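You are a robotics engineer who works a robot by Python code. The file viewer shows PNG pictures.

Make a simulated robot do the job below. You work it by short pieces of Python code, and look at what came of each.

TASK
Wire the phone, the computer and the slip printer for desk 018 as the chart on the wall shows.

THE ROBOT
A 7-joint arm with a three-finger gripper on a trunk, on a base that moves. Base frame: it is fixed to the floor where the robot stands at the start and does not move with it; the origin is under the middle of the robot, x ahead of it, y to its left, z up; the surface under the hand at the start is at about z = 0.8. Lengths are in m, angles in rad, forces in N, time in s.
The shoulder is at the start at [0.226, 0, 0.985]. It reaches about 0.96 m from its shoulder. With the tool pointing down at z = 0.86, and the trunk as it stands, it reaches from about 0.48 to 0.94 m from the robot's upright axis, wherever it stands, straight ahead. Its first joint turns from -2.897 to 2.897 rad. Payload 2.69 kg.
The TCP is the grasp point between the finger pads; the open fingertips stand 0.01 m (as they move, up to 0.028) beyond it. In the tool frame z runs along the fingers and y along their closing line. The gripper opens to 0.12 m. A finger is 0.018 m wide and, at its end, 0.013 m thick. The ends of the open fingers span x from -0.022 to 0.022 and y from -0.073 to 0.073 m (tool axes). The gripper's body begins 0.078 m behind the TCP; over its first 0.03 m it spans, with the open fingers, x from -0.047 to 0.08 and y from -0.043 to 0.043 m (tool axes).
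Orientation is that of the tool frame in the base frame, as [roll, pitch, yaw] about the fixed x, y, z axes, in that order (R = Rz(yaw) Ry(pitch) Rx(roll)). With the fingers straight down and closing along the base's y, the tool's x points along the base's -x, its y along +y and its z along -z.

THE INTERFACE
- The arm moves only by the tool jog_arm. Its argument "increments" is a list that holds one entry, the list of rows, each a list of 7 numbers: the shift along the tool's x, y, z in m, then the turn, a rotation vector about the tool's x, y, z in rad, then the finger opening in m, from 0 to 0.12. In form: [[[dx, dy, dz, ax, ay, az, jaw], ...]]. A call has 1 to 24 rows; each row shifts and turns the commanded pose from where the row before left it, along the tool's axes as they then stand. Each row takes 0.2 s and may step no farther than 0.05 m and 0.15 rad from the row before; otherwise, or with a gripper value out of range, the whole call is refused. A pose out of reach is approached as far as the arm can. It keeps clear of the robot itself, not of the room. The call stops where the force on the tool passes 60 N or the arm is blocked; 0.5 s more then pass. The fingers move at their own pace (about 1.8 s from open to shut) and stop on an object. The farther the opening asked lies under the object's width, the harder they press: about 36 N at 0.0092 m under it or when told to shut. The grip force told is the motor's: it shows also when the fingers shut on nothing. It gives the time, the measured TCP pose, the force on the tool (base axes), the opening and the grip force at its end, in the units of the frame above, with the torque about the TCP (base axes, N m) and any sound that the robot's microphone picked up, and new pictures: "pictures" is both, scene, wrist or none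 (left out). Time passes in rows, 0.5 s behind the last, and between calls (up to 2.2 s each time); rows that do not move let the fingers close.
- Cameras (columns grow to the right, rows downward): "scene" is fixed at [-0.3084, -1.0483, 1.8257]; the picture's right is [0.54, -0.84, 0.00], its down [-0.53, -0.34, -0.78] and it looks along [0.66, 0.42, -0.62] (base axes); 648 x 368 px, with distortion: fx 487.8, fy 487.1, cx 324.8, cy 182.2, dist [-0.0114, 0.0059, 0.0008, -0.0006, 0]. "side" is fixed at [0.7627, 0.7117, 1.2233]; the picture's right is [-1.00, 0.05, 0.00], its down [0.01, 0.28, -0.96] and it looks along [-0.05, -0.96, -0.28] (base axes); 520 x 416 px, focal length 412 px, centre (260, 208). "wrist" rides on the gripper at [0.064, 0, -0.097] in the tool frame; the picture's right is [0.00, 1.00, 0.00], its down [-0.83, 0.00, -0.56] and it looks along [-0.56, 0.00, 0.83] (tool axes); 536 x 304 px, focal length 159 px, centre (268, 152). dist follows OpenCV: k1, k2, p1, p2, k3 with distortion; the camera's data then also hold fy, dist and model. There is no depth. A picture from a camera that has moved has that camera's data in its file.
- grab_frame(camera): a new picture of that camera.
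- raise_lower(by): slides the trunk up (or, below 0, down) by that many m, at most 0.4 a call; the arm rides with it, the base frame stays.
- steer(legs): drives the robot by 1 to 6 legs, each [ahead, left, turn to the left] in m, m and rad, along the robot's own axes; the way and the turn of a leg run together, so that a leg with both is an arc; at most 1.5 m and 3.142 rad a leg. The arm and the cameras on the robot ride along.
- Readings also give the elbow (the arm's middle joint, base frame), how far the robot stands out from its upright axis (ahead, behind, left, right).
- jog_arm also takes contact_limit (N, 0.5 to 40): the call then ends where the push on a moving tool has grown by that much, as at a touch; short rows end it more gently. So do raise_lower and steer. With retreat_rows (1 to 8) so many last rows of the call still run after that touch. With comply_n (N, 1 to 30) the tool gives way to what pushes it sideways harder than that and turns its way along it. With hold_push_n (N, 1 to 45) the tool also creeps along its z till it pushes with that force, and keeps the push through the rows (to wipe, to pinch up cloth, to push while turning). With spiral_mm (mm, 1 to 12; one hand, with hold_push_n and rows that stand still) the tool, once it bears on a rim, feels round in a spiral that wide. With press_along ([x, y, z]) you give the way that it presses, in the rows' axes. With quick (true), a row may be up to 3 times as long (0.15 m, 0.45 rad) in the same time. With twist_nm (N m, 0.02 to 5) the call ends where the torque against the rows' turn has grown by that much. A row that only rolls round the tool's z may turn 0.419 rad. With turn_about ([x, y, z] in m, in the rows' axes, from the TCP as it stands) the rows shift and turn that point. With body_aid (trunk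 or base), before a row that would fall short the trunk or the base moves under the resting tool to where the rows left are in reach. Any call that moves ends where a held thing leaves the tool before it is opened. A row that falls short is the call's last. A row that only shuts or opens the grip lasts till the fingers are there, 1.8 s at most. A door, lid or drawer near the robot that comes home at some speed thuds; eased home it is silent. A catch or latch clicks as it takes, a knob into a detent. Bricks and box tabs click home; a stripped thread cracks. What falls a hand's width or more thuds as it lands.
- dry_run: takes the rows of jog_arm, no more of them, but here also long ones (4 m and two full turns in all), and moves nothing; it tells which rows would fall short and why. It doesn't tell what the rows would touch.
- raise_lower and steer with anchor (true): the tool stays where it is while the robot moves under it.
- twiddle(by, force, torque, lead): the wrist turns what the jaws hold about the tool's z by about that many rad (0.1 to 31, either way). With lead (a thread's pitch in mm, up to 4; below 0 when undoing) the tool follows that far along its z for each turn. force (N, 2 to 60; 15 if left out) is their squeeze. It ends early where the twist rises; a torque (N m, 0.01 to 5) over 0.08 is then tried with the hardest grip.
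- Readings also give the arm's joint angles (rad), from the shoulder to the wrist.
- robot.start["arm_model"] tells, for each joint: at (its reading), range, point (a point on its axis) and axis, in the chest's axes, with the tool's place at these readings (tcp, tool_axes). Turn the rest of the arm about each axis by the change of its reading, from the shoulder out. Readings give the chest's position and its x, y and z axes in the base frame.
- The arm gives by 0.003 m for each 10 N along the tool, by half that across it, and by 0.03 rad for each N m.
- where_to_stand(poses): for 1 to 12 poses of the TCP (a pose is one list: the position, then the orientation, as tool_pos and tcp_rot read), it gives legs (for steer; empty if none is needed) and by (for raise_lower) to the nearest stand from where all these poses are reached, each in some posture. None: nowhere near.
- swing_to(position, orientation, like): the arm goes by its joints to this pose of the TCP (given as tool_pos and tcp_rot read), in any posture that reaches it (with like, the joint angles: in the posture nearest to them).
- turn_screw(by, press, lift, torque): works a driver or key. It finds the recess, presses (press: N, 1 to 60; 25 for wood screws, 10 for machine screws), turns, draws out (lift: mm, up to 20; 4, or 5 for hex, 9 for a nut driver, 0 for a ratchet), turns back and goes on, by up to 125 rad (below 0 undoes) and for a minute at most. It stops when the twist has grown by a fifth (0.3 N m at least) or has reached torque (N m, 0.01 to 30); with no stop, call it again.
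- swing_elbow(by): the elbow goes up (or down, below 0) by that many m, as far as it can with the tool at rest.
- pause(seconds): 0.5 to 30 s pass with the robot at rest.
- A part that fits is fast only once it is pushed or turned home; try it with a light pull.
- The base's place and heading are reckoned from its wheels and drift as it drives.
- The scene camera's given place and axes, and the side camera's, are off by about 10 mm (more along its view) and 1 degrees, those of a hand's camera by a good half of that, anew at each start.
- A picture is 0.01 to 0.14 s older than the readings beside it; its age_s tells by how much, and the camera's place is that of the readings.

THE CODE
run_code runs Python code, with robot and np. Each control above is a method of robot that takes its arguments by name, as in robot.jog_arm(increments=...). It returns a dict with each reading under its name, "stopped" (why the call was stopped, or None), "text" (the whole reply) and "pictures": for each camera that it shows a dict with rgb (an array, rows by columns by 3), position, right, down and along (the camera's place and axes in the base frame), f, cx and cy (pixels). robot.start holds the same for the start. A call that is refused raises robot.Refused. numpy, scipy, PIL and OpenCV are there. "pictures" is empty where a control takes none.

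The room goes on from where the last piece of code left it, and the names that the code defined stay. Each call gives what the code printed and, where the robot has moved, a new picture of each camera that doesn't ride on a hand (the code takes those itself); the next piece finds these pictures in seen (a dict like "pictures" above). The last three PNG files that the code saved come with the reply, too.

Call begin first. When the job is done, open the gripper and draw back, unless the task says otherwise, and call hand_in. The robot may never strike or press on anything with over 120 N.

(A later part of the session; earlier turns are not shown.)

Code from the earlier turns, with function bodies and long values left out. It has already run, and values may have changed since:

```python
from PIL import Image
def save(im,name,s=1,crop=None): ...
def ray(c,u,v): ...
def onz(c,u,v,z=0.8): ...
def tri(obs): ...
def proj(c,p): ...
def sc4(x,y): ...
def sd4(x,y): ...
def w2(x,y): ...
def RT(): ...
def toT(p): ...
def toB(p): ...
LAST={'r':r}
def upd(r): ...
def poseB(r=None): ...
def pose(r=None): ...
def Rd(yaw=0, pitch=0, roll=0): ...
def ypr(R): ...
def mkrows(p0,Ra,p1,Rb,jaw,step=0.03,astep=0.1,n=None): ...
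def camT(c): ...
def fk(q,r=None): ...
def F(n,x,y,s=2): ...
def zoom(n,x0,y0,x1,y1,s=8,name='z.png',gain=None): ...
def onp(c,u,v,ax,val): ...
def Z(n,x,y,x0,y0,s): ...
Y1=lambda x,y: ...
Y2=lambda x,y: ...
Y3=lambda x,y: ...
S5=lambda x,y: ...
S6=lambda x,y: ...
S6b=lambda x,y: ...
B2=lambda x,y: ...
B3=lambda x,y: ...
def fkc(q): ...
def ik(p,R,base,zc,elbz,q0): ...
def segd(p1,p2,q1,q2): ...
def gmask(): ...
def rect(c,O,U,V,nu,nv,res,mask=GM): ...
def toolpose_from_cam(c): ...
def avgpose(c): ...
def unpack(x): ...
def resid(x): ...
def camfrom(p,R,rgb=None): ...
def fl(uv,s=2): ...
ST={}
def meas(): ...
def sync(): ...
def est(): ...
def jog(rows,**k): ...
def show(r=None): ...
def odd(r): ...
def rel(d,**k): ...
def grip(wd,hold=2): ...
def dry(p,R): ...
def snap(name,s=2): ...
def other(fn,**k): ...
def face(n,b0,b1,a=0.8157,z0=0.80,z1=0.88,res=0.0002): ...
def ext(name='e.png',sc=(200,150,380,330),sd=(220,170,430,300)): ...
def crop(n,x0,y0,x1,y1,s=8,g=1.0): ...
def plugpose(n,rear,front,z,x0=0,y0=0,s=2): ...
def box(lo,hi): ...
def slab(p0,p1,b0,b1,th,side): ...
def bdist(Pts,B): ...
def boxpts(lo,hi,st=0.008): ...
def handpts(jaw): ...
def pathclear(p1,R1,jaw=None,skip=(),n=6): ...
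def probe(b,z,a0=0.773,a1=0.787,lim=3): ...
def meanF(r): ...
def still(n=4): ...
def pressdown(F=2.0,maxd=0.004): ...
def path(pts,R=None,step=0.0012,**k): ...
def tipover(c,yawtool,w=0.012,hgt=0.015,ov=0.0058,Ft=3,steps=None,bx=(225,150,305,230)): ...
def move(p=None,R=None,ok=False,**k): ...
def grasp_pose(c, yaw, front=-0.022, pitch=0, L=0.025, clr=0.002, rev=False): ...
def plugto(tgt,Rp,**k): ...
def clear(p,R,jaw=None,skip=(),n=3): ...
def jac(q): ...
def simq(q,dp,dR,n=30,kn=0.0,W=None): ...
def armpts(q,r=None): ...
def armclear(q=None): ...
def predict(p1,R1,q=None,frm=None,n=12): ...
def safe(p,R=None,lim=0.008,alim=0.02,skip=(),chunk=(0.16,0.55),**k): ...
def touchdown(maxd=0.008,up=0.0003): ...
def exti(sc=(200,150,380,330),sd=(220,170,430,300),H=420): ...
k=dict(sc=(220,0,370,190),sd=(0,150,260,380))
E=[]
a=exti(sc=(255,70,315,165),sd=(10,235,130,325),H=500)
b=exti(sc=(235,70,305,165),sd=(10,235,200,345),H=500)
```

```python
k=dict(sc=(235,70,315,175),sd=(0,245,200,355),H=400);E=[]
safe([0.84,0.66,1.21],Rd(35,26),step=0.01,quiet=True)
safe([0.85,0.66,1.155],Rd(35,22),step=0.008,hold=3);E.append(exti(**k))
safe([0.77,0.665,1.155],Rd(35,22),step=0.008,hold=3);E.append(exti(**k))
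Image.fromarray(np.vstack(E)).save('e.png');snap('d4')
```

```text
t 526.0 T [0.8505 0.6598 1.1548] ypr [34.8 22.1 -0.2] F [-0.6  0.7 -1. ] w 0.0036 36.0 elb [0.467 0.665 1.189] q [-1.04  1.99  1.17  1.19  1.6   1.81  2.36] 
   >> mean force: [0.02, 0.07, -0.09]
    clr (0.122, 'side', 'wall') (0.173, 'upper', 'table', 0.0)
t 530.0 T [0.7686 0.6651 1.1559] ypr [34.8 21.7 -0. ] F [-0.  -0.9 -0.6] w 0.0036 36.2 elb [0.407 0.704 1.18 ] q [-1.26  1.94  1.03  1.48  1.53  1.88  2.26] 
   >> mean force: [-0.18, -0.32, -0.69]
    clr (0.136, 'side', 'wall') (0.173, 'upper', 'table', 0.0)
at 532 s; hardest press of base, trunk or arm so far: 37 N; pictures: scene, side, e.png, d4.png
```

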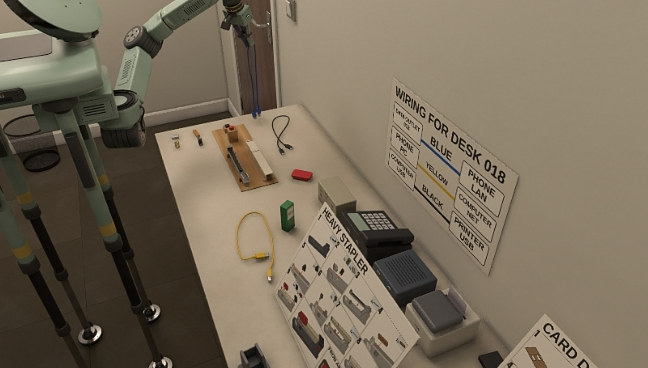

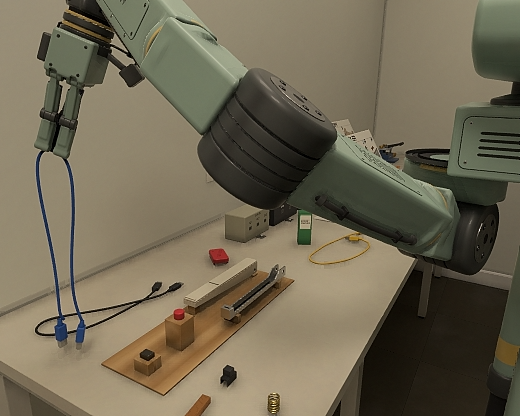

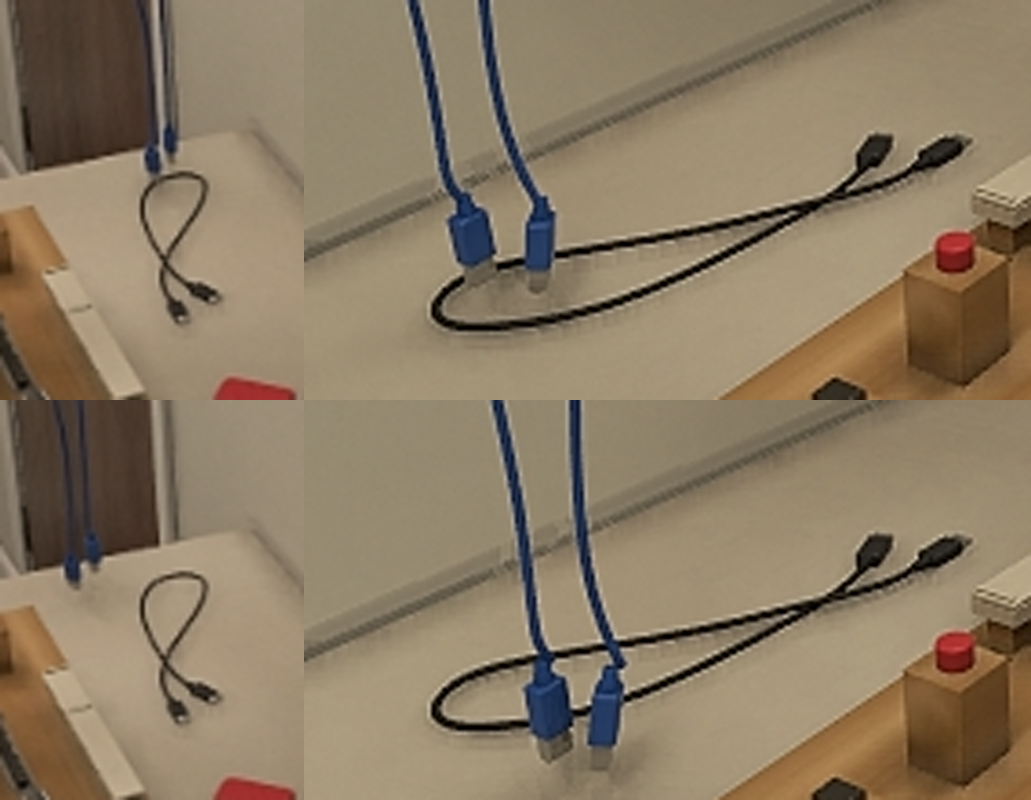

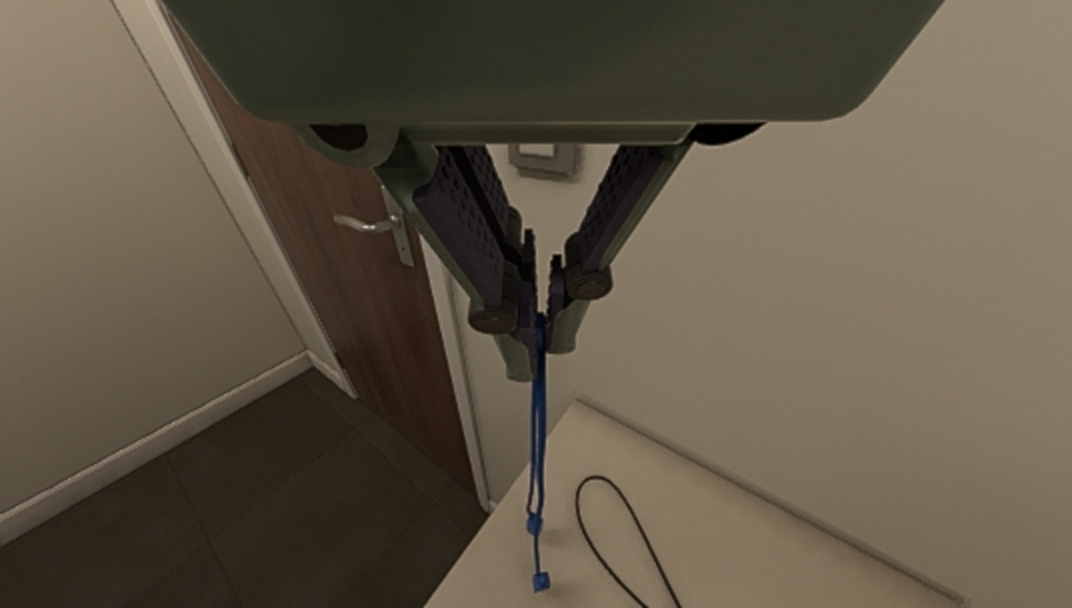

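```python
safe([0.775,0.665,1.24],Rd(35,28),step=0.012,quiet=True)
other(robot.steer,legs=[[0.0,-0.42,0]])
print(toT([*LAST['r']['robot x, y, heading'][:2],0]),LAST['r']['robot x, y, heading'])
upd(robot.pause(seconds=5))
snap('d5')
```

```text
t 540.6 T [0.7819 0.2475 1.2406] ypr [34.9 28.1 -0. ] F [-1.   0.1 -1. ] w 0.0036 35.7 elb [0.416 0.261 1.227] q [-1.22  2.08  0.99  1.31  1.55  1.88  2.35] 
[ 0.063 -0.019  0.   ] [0.0416, -0.051, -0.576]
at 546 s; hardest press of base, trunk or arm so far: 37 N; pictures: scene, side, d5.png
```

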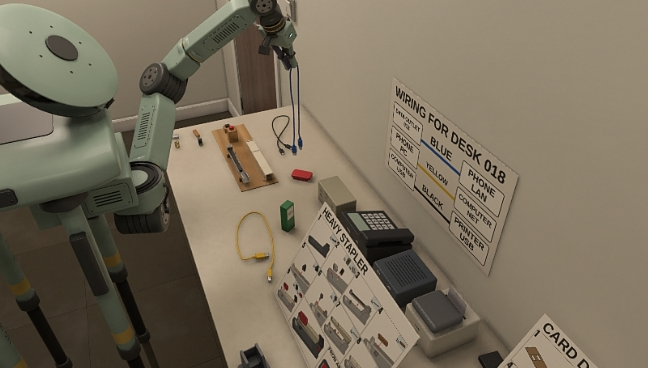

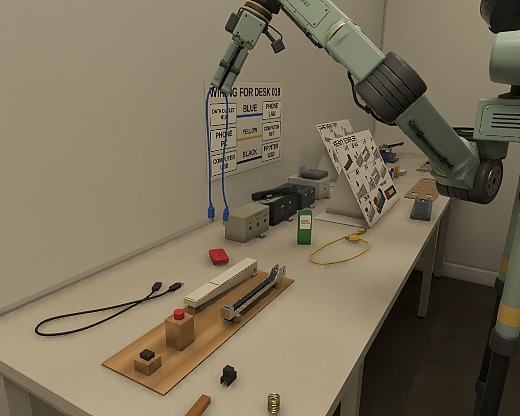

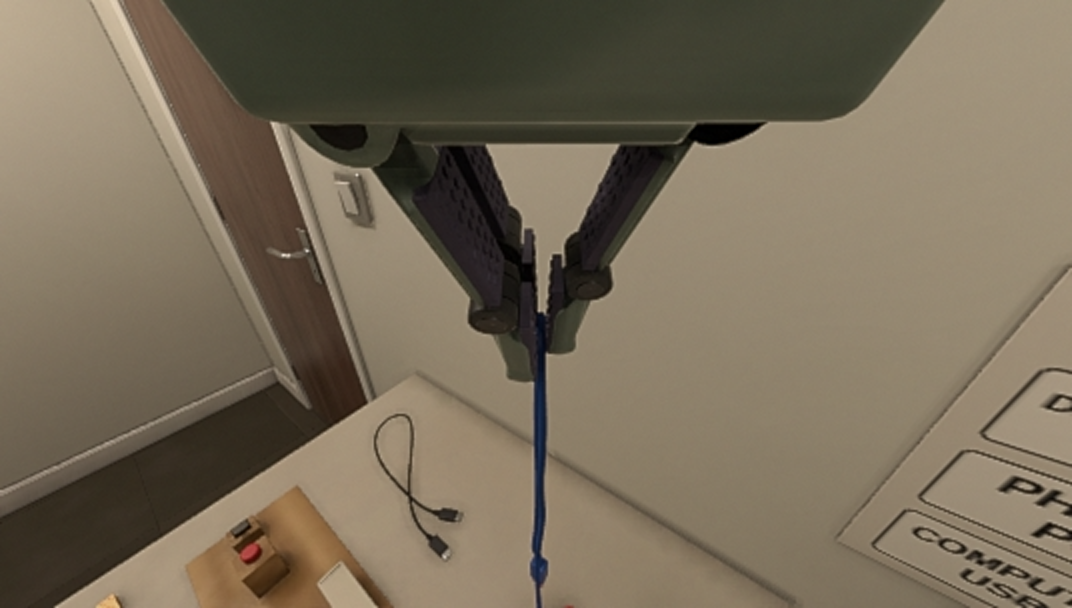

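```python
safe([0.748,0.10,1.235],Rd(22,28),step=0.012,quiet=True)
safe([0.742,-0.115,1.22],Rd(10,26),step=0.012,quiet=True)
safe([0.745,-0.115,1.16],Rd(10,16),step=0.008,hold=6)
upd(robot.pause(seconds=6))
snap('d6');ext(sc=(250,60,400,280),sd=(220,80,400,280))
```

```text
t 558.4 T [ 0.7442 -0.115   1.1595] ypr [10.1 16.2 -0. ] F [0.4 0.1 0.5] w 0.0036 35.8 elb [0.538 0.16  1.22 ] q [-0.71  2.08  1.03  1.66  1.26  1.92  1.87] 
   >> mean force: [-0.1, -0.05, -0.38]
    clr (0.101, 'fing', 'board') (0.171, 'upper', 'table', 0.0)
at 566 s; hardest press of base, trunk or arm so far: 37 N; pictures: scene, side, d6.png, e.png
```

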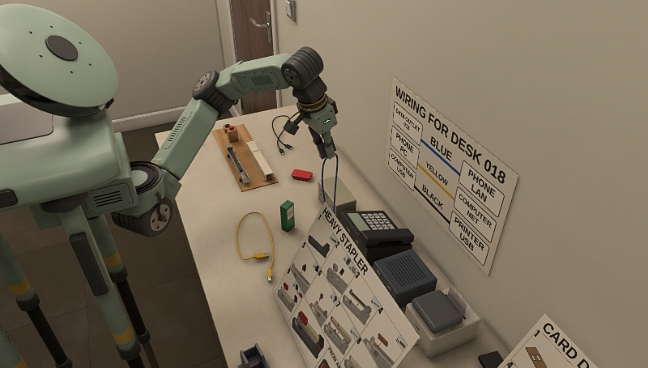

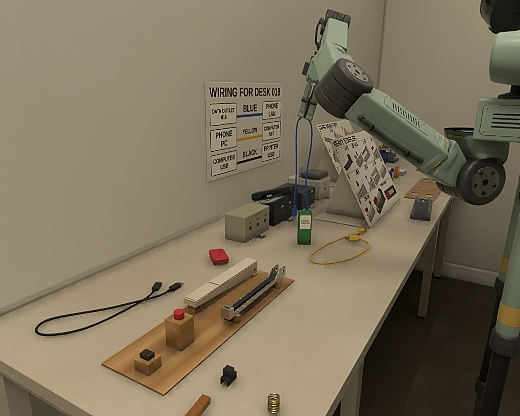

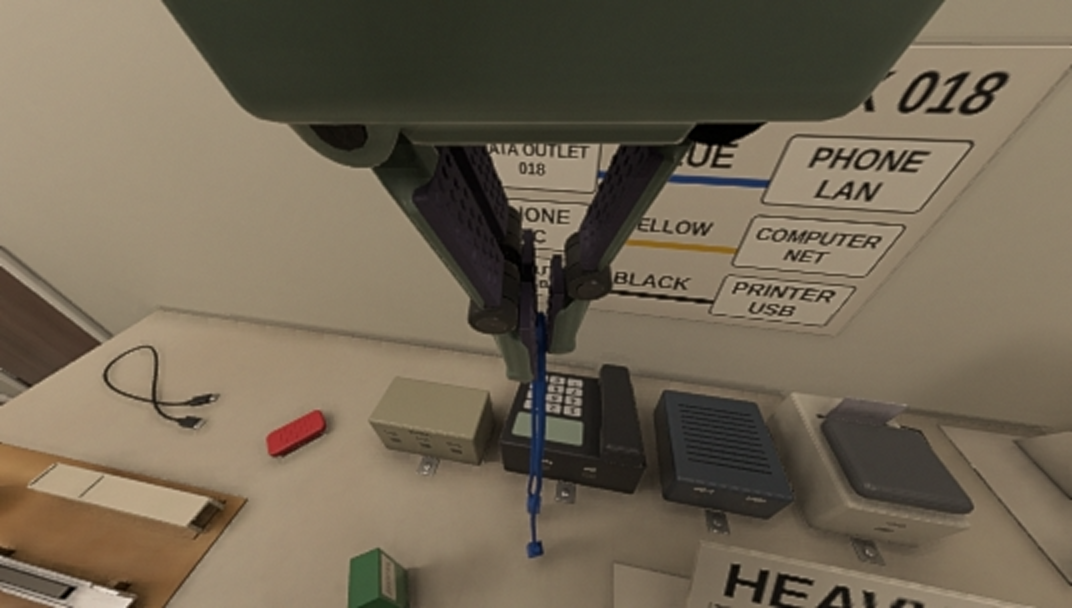

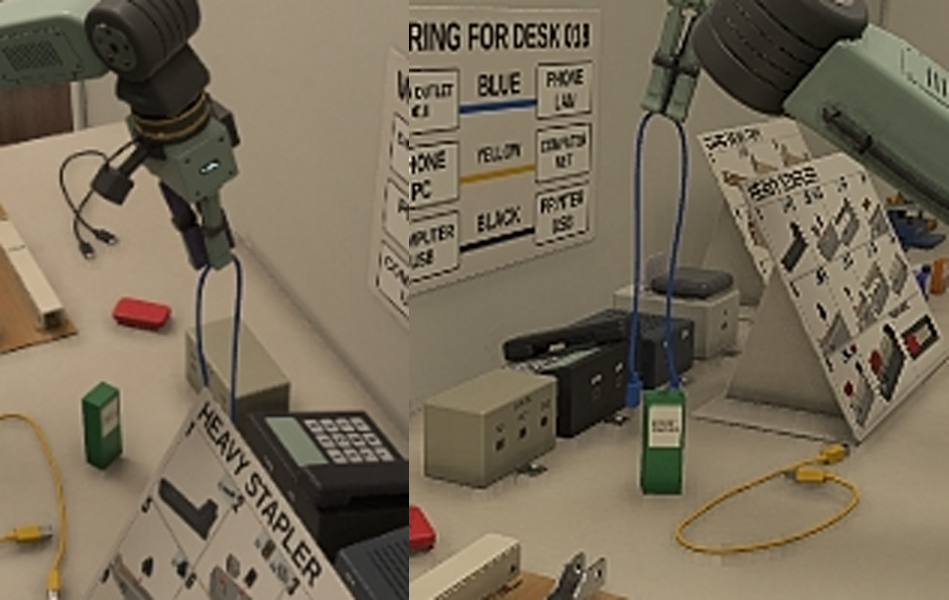

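```python
print('base corner',onz(*F('d6',613,563),0.803),'(0.745,-0.195)','jig',onz(*F('d6',247,498),0.803),'(0.724,0.254)')
print('plugs',onz(*F('d6',534,550),0.85),onz(*F('d6',534,505),0.85))
safe([0.742,-0.112,1.125],Rd(8,12),step=0.006,quiet=True)
safe([0.742,-0.06,1.085],Rd(5,8),step=0.008,quiet=True);snap('d7')
safe([0.745,0.02,1.04],Rd(5,4),step=0.008,quiet=True);snap('d8');ext(sc=(250,60,400,280),sd=(200,100,400,280))
```

```text
base corner [ 0.7435 -0.1974  0.803 ] (0.745,-0.195) jig [0.7239 0.2529 0.803 ] (0.724,0.254)
plugs [ 0.7291 -0.1125  0.85  ] [ 0.7683 -0.1049  0.85  ]
at 576 s; hardest press of base, trunk or arm so far: 37 N; pictures: scene, side, d7.png, d8.png, e.png
```

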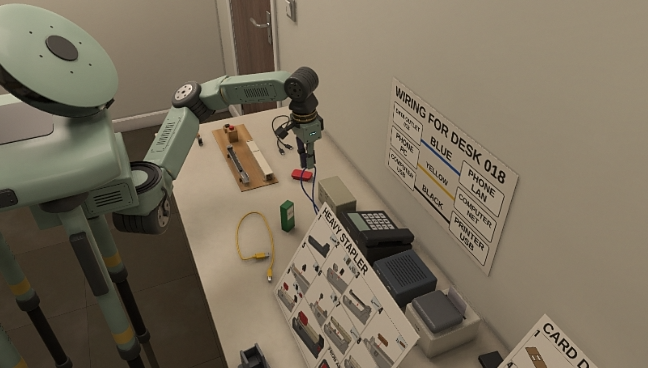

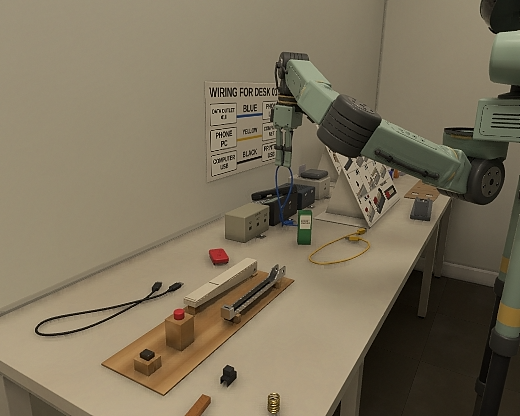

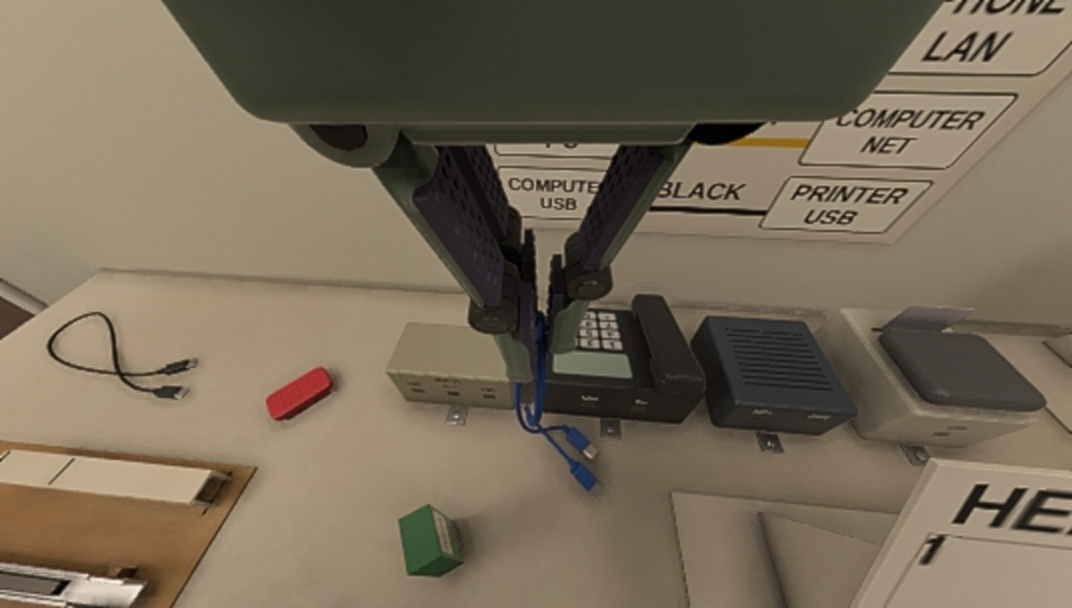

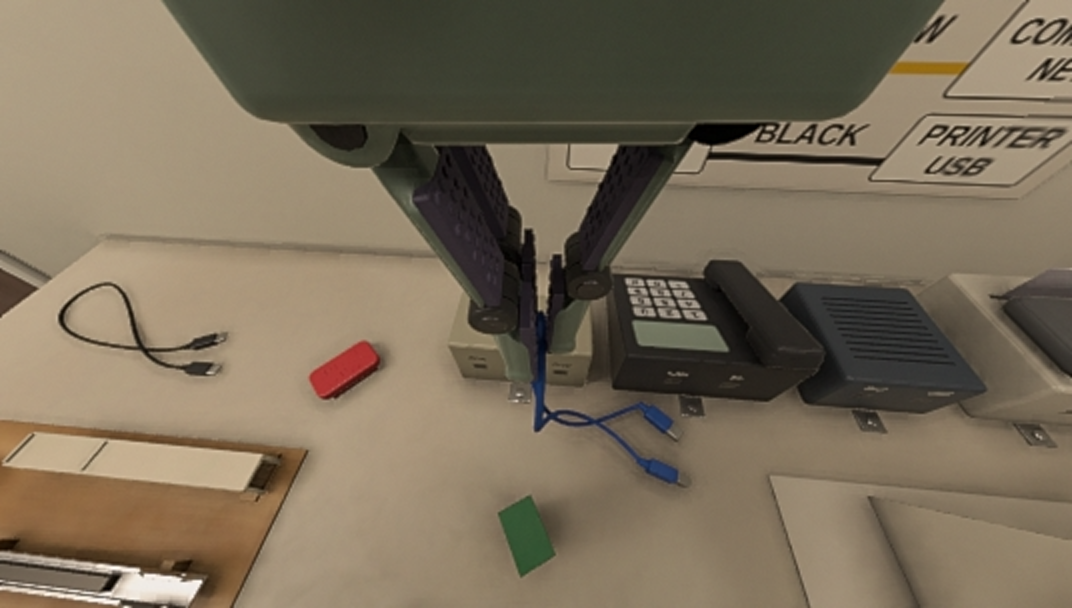

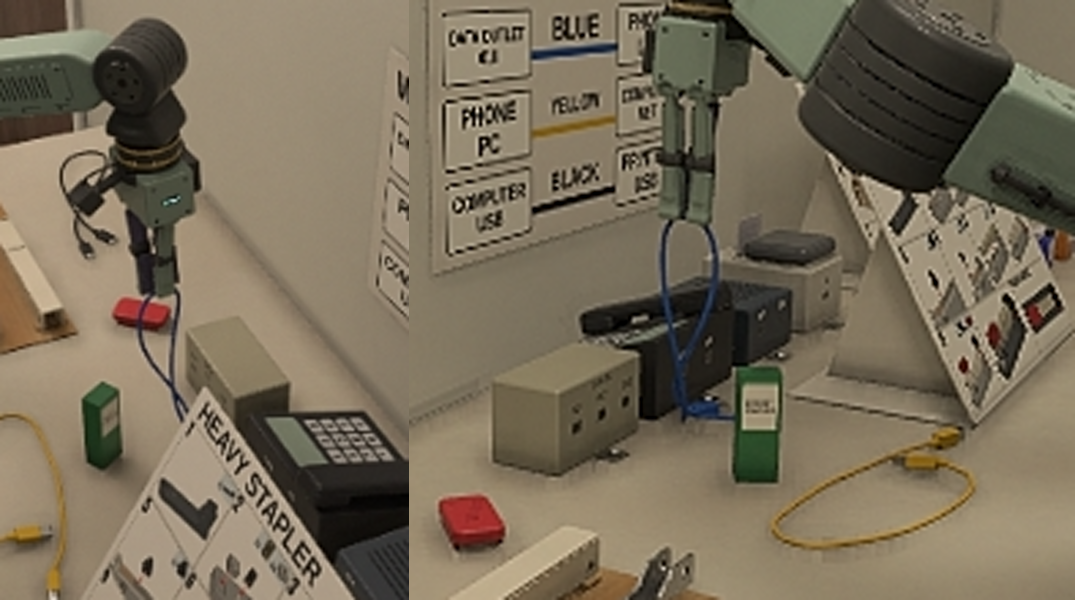

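```python
safe([0.745,0.10,0.97],Rd(5,0),step=0.01,quiet=True)
safe([0.742,0.155,0.90],Rd(5,0),step=0.01,quiet=True)
safe([0.735,0.178,0.833],Rd(5,0),step=0.008)
grip(0.022,1)
safe([0.735,0.178,0.93],quiet=True);snap('d9')
safe([0.76,-0.05,0.93],Rd(5,0),jaw=0.12);snap('d10')
```

```text
t 583.0 T [0.735  0.1769 0.8327] ypr [ 5.  -0.1  0.1] F [ 0.1 -0.1  0.3] w 0.0036 35.9 elb [0.407 0.324 1.05 ] q [-1.32  1.62  1.51  1.85  1.51  1.62  2.54] 
    clr (0.025, 'fing', 'red') (0.149, 'fore', 'jig', 0.62)
t 583.7 T [0.735  0.1768 0.8326] ypr [ 5.  -0.1  0.1] F [-0.2 -0.2 -0.4] w 0.0216 0.0 elb [0.407 0.324 1.05 ] q [-1.32  1.62  1.51  1.85  1.51  1.61  2.54] 
   >> mean force: [-0.14, -0.25, 0.01]
t 587.7 T [ 0.7592 -0.0507  0.9322] ypr [ 5.2  0.2 -0.2] F [-0.4  0.8 -0.1] w 0.1203 0.0 elb [0.536 0.235 1.122] q [-0.87  1.81  1.4   1.85  1.29  1.66  2.06] 
    clr (0.03, 'fing', 'green') (0.139, 'fore', 'board', 0.0)
at 588 s; hardest press of base, trunk or arm so far: 37 N; pictures: scene, side, d9.png, d10.png
```

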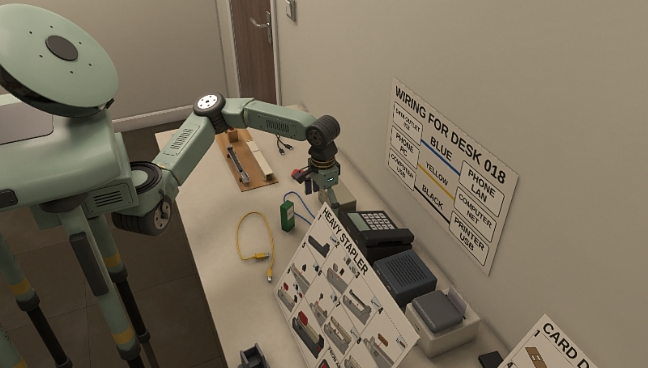

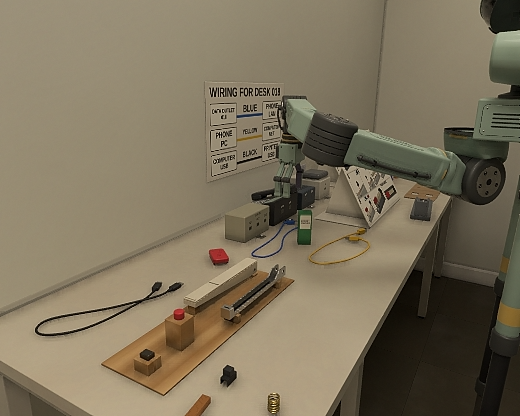

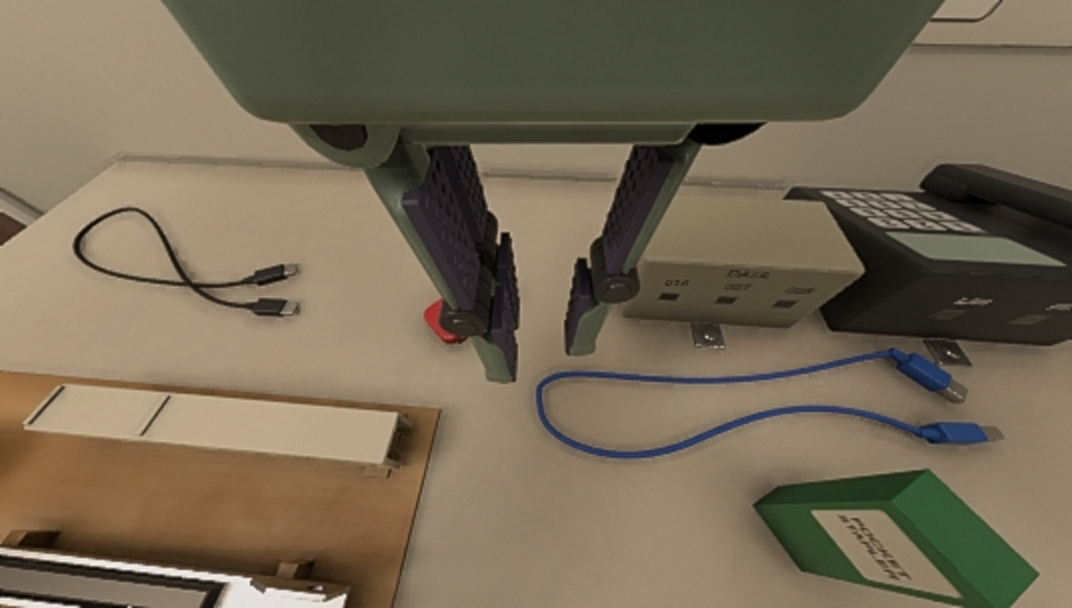

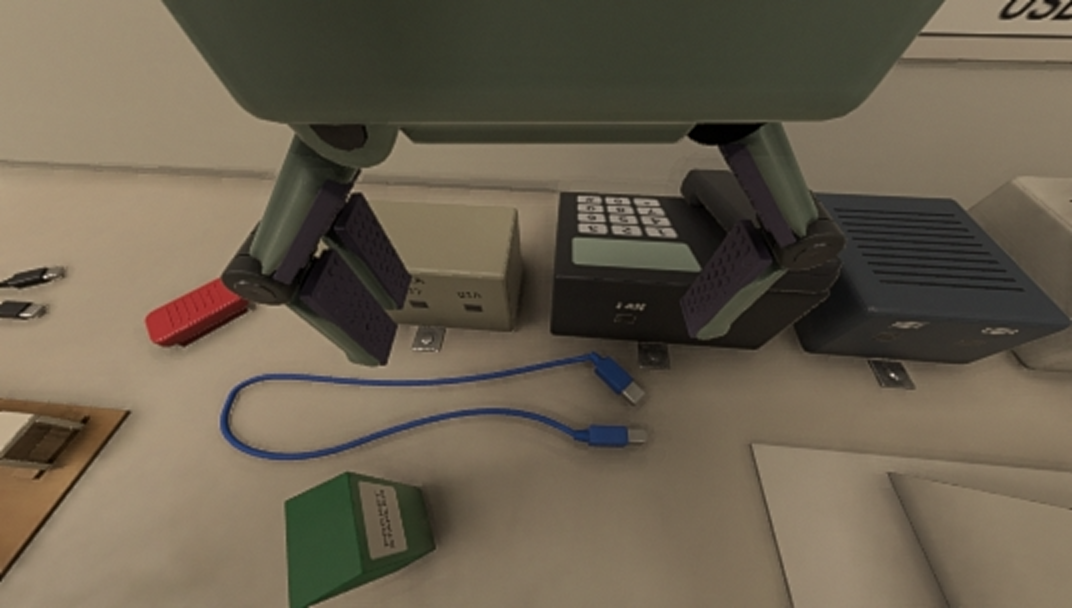

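```python
safe([0.755,-0.075,0.93],Rd(70,0),jaw=0.04,quiet=True)
safe([0.755,-0.06,0.875],Rd(70,0)); snap('u7',0); zoom('u7',215,160,335,280,8,'z1.png',99.9)
```

```text
t 592.2 T [ 0.7553 -0.0601  0.8758] ypr [69.7  0.  -0. ] F [0.1 0.1 0.5] w 0.0396 0.0 elb [0.54  0.23  1.118] q [-0.86  1.82  1.54  1.9   1.33  1.52  0.9 ] 
    clr (0.026, 'fing', 'phone') (0.104, 'fore', 'board', 0.0)
at 592 s; hardest press of base, trunk or arm so far: 37 N; pictures: scene, side, z1.png
```

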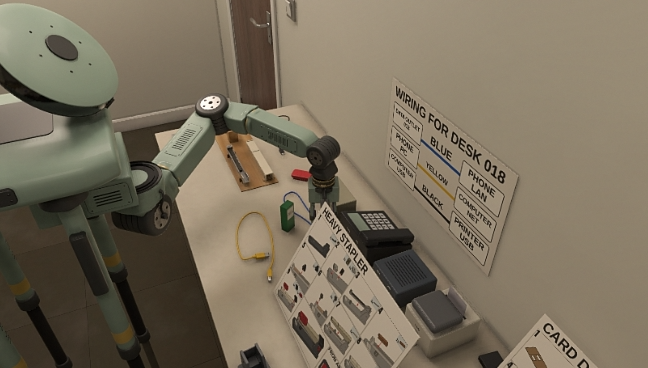

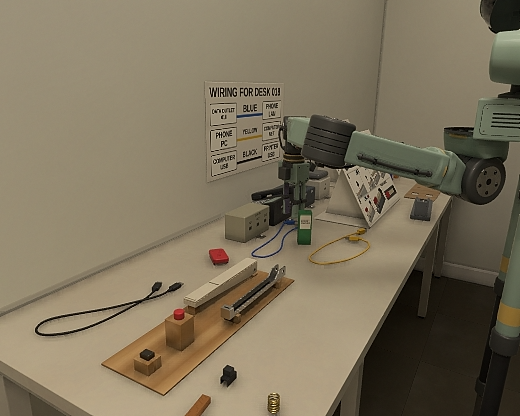

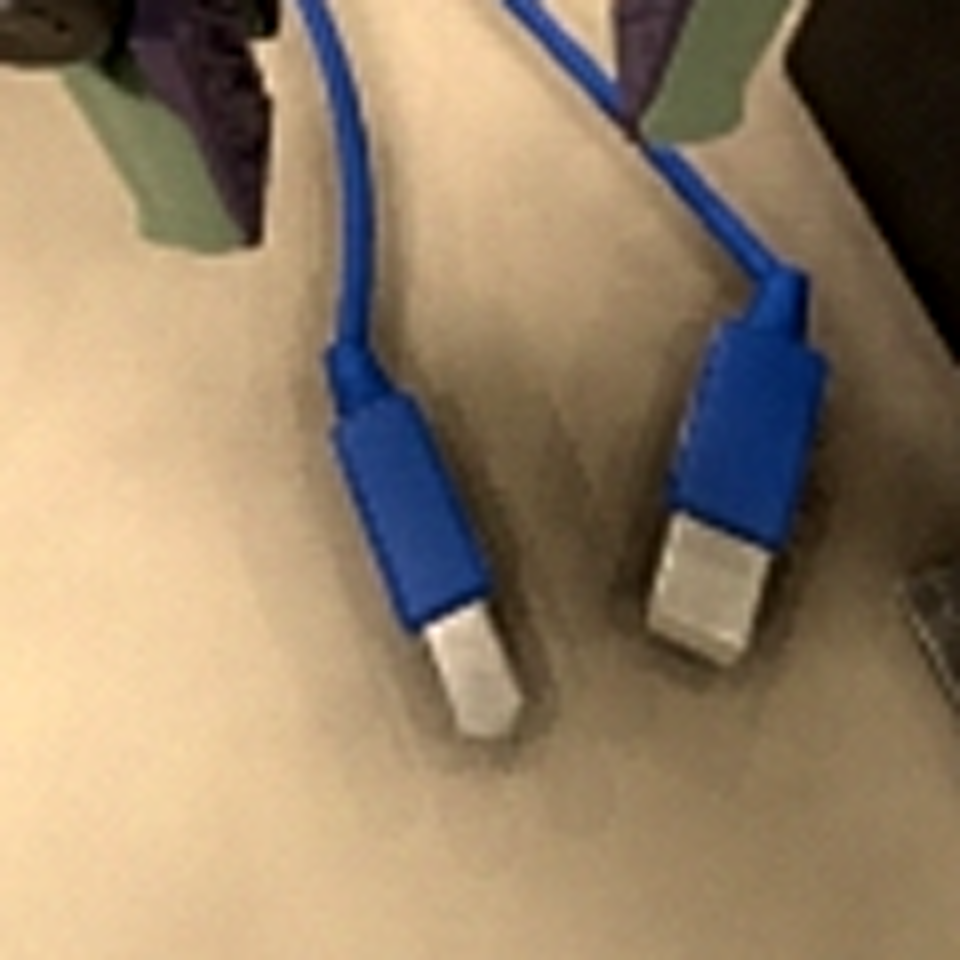

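```python
c1,y1=plugpose('u7',[(718,320),(832,358)],[(668,500),(783,548)],0.812,215,160,8)
c2,y2=plugpose('u7',[(335,425),(415,395)],[(405,630),(492,592)],0.815,215,160,8)
def rollplug(c,dhead,camlead=True,w=0.012,h=0.015,phi=24,F=2.5,bx=(225,140,305,220)):
    # dhead: heading (deg) toward which the top is rolled
    d=np.array([np.cos(np.radians(dhead)),np.sin(np.radians(dhead)),0])
    R=Rd(dhead+180,phi) if camlead else Rd(dhead,-phi)
    cp=np.array([0.017 if camlead else -0.017,0.003,0.0265])
    D=np.r_[c[:2],0.8+h]+d*w/2
    p=D-R@cp
    safe(p+[0,0,0.03],R,jaw=0.0,quiet=True);safe(p+[0,0,0.0025],R,step=0.008,quiet=True)
    for k in range(16):
        p0,Ra=est();f=meanF(jog(mkrows(p0,Ra,p0+[0,0,-0.0005],Ra,0)+[[0]*7]*5))[2]
        if f>F: break
    print('contact',k,(ST['pm']-p).round(4),f)
    assert f>F
    snap('u',0);ims=[crop('u',*bx,4,1.5)]
    de=np.arctan2(w,h);rr=np.hypot(w,h);ph=np.radians(phi)
    def P(al):
        al=np.radians(al)
        if al<=ph: return np.array([h*np.sin(al),h*(np.cos(al)-1)])
        return np.array([h*np.sin(ph),h*(np.cos(ph)-1)])+rr*np.array([np.sin(al-de)-np.sin(ph-de),np.cos(al-de)-np.cos(ph-de)])
    als=[0,12,24,36,48,60,74,88]
    for a0,a1 in zip(als[:-1],als[1:]):
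        u=P(a1)-P(a0);p0,Ra=est()
        f=meanF(jog(mkrows(p0,Ra,p0+d*u[0]+[0,0,u[1]],Ra,0,n=2)+[[0]*7]*4));print('  ',a1,f.round(1));snap('u',0);ims.append(crop('u',*bx,4,1.5))
    Image.fromarray(np.vstack([np.hstack(ims[i:i+4]) for i in range(0,len(ims),4)])).save('z1.png')
safe([0.74,-0.08,0.89],Rd(20,5),quiet=True)
rollplug(c2,y2-90)
```

```text
rear [ 0.7898 -0.095   0.812 ] front [ 0.7731 -0.1131  0.812 ] len 0.0246 yaw -132.6 widths 0.0153 0.0146
rear [ 0.7365 -0.0862  0.815 ] front [ 0.7374 -0.1108  0.815 ] len 0.0246 yaw -87.8 widths 0.0108 0.011
contact 8 [-0.     -0.0003 -0.0007] 2.65
   12 [-0.5 -0.1  2.1]
   24 [-0.6 -0.2  2.2]
   36 [-0.   0.1  0.2]
   48 [ 0.2  0.3 -0.2]
   60 [-0.2 -0.   0.3]
   74 [-0.1  0.1  0.1]
   88 [-0.  -0.  -0.1]
at 619 s; hardest press of base, trunk or arm so far: 37 N; pictures: scene, side, z1.png
```

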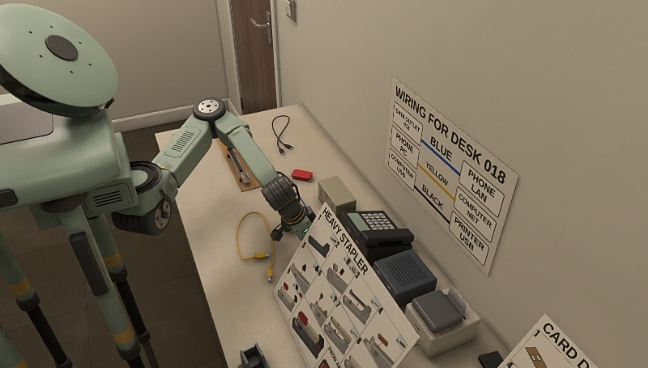

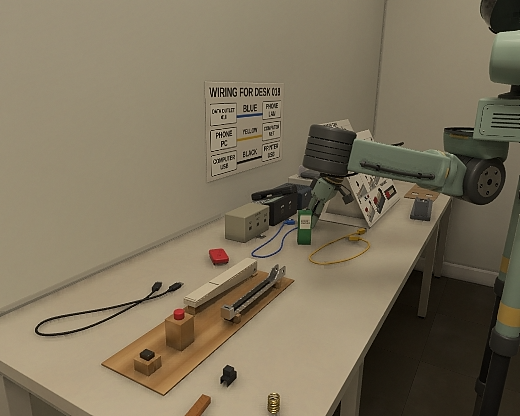

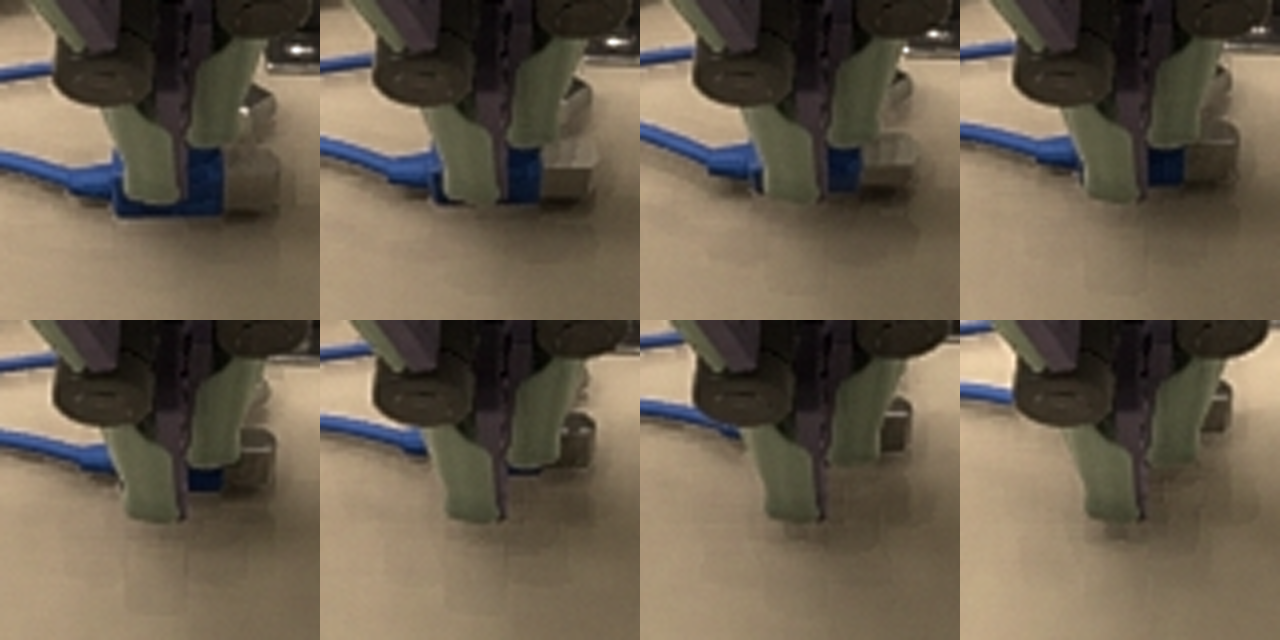

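```python
safe(est()[0]+[0,0,0.03],step=0.01,quiet=True)
safe([0.755,-0.095,0.865],Rd(0,0),jaw=0.07); snap('u7',0); zoom('u7',215,130,335,250,8,'z1.png',99.9)
```

```text
t 621.1 T [ 0.7545 -0.0958  0.8639] ypr [ 0.1 -0.1  0. ] F [-1.  -0.4  0.1] w 0.0699 0.1 elb [0.562 0.211 1.102] q [-0.78  1.76  1.53  1.89  1.38  1.55  2.04] 
    clr (0.039, 'fing', 'phone') (0.069, 'fore', 'board', 0.0)
at 621 s; hardest press of base, trunk or arm so far: 37 N; pictures: scene, side, z1.png
```

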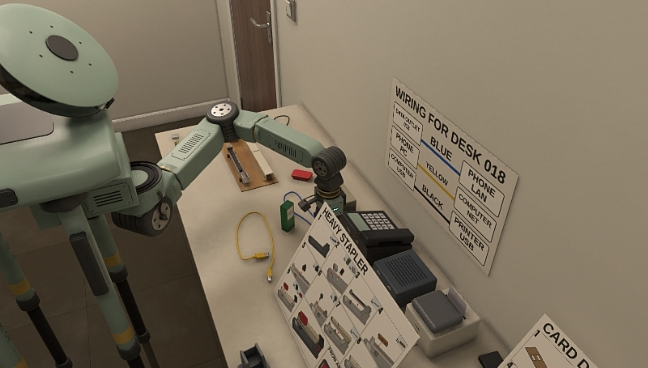

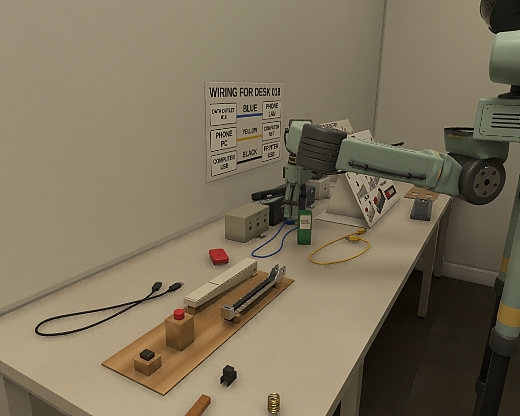

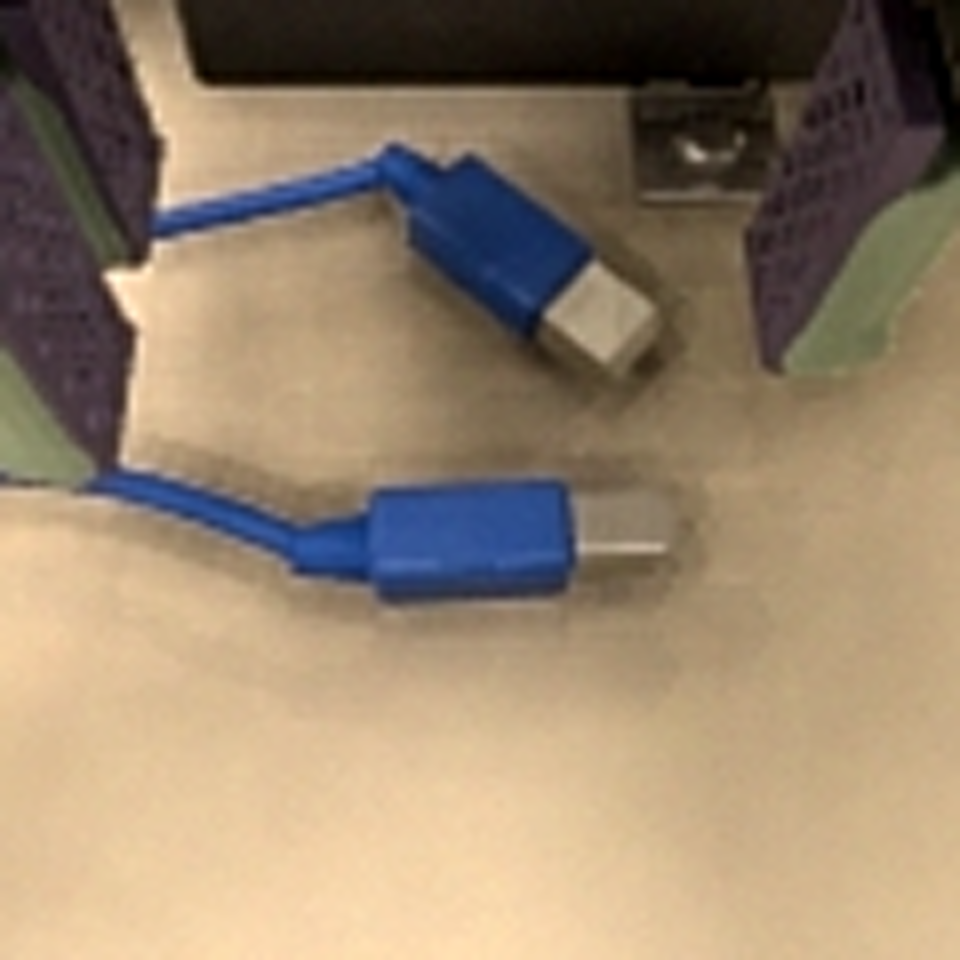

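```python
c2,y2=plugpose('u7',[(372,492),(372,570)],[(568,481),(572,560)],0.815,215,130,8)
def rollplug(c,dhead,camlead=True,w=0.012,h=0.015,phi=24,F=4.5,bx=(225,140,305,220),als=(0,8,16,24,32,40,48,56,65,75,85,92),xc=0.017):
    d=np.array([np.cos(np.radians(dhead)),np.sin(np.radians(dhead)),0])
    R=Rd(dhead+180,phi) if camlead else Rd(dhead,-phi)
    cp=np.array([xc if camlead else -xc,0.003,0.0265])
    D=np.r_[c[:2],0.8+h]+d*w/2
    p=D-R@cp
    safe(p+[0,0,0.025],R,jaw=0.0,quiet=True);safe(p+[0,0,0.0015],R,step=0.008,quiet=True)
    for k in range(16):
        p0,Ra=est();f=meanF(jog(mkrows(p0,Ra,p0+[0,0,-0.0005],Ra,0)+[[0]*7]*4))
        if f[2]>F: break
    print('contact',k,(ST['pm']-p).round(4),f)
    assert f[2]>F
    snap('u',0);ims=[crop('u',*bx,4,1.5)]
    de=np.arctan2(w,h);rr=np.hypot(w,h);ph=np.radians(phi)
    def P(al):
        al=np.radians(al)
        if al<=ph: return np.array([h*np.sin(al),h*(np.cos(al)-1)])
        return np.array([h*np.sin(ph),h*(np.cos(ph)-1)])+rr*np.array([np.sin(al-de)-np.sin(ph-de),np.cos(al-de)-np.cos(ph-de)])
    for a0,a1 in zip(als[:-1],als[1:]):
        u=P(a1)-P(a0);p0,Ra=est();Ft=F if a1<50 else 2.5
        dz=min(u[1],0)+np.clip((f[2]-Ft)/3300*0.7,-0.0008 if a1<60 else 0,0.0008)
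        f=meanF(jog(mkrows(p0,Ra,p0+d*u[0]+[0,0,dz],Ra,0,n=2)+[[0]*7]*3));print('  ',a1,round(dz*1000,1),f.round(1),end=';');snap('u',0);ims.append(crop('u',*bx,4,1.5))
    while len(ims)%4: ims.append(ims[-1]*0)
    Image.fromarray(np.vstack([np.hstack(ims[i:i+4]) for i in range(0,len(ims),4)])).save('z1.png')
rollplug(c2,y2-90)
```

```text
rear [ 0.7353 -0.0867  0.815 ] front [ 0.7369 -0.1116  0.815 ] len 0.0250 yaw -86.4 widths 0.0099 0.0101
contact 7 [ 0.0003  0.0006 -0.0007] [-1.4025  0.936   5.03  ]
   8 -0.0 [-0.1 -0.1  2.4];   16 -0.9 [-0.4  0.4  1.2];   24 -1.4 [-0.6  0.9  4.8];   32 0.1 [-1.4 -0.3  4.2];   40 -0.1 [-0.2 -0.2  2.7];   48 -0.6 [-0.2 -0.5  0.5];   56 -1.0 [ 0.1 -0.1 -0. ];   65 -1.1 [0.3 0.1 0.5];   75 -1.7 [-0.2  0.2  0.1];   85 -2.2 [0.3 0.1 1.9];   92 -1.8 [-1.2 -0.7  6.8];
at 645 s; hardest press of base, trunk or arm so far: 37 N; pictures: scene, side, z1.png
```

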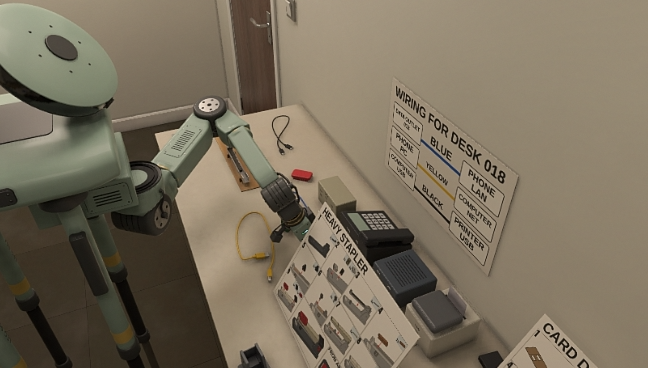

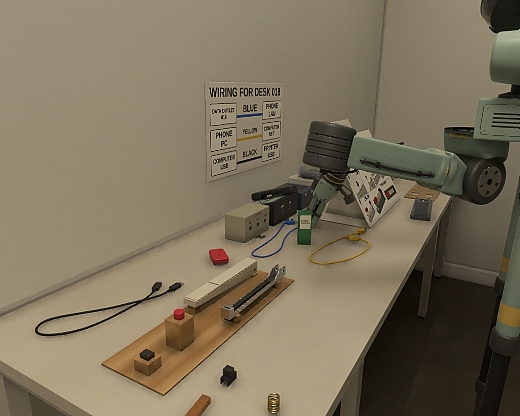

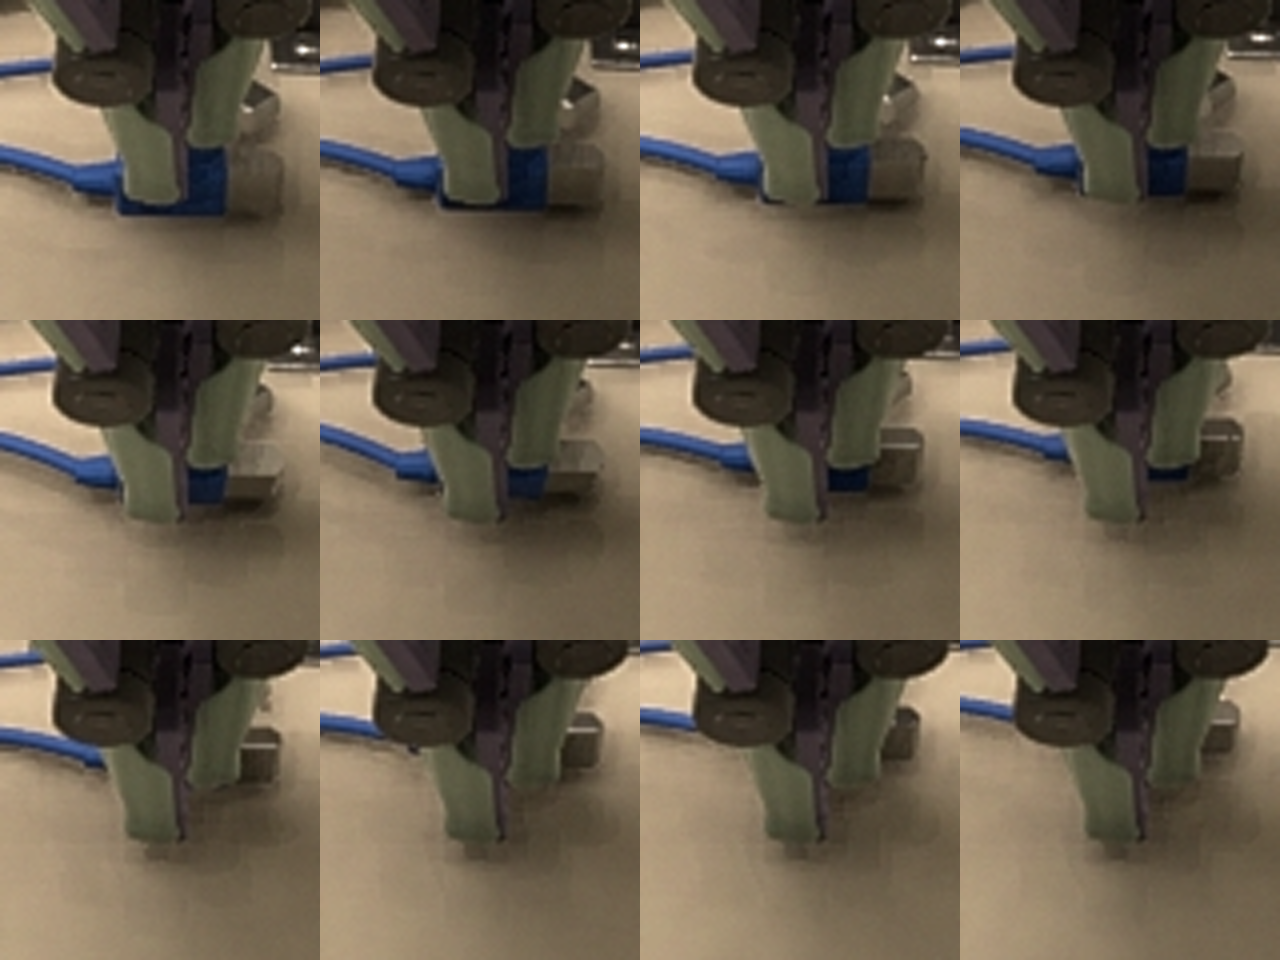

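```python
safe(est()[0]+[-0.004,0,0.03],step=0.01,quiet=True)
safe([0.735,-0.075,0.875],Rd(94,0)); snap('u7',0); zoom('u7',215,160,335,280,8,'z1.png',99.9)
```

```text
t 650.8 T [ 0.7342 -0.0749  0.8743] ypr [94.2  0.1  0.3] F [ 0.4 -0.3 -0.4] w 0.0 29.6 elb [0.539 0.227 1.107] q [-0.86  1.77  1.5   1.97  1.35  1.56  0.4 ] 
    clr (0.011, 'cam', 'board') (0.084, 'fore', 'board', 0.0)
at 651 s; hardest press of base, trunk or arm so far: 37 N; pictures: scene, side, z1.png
```

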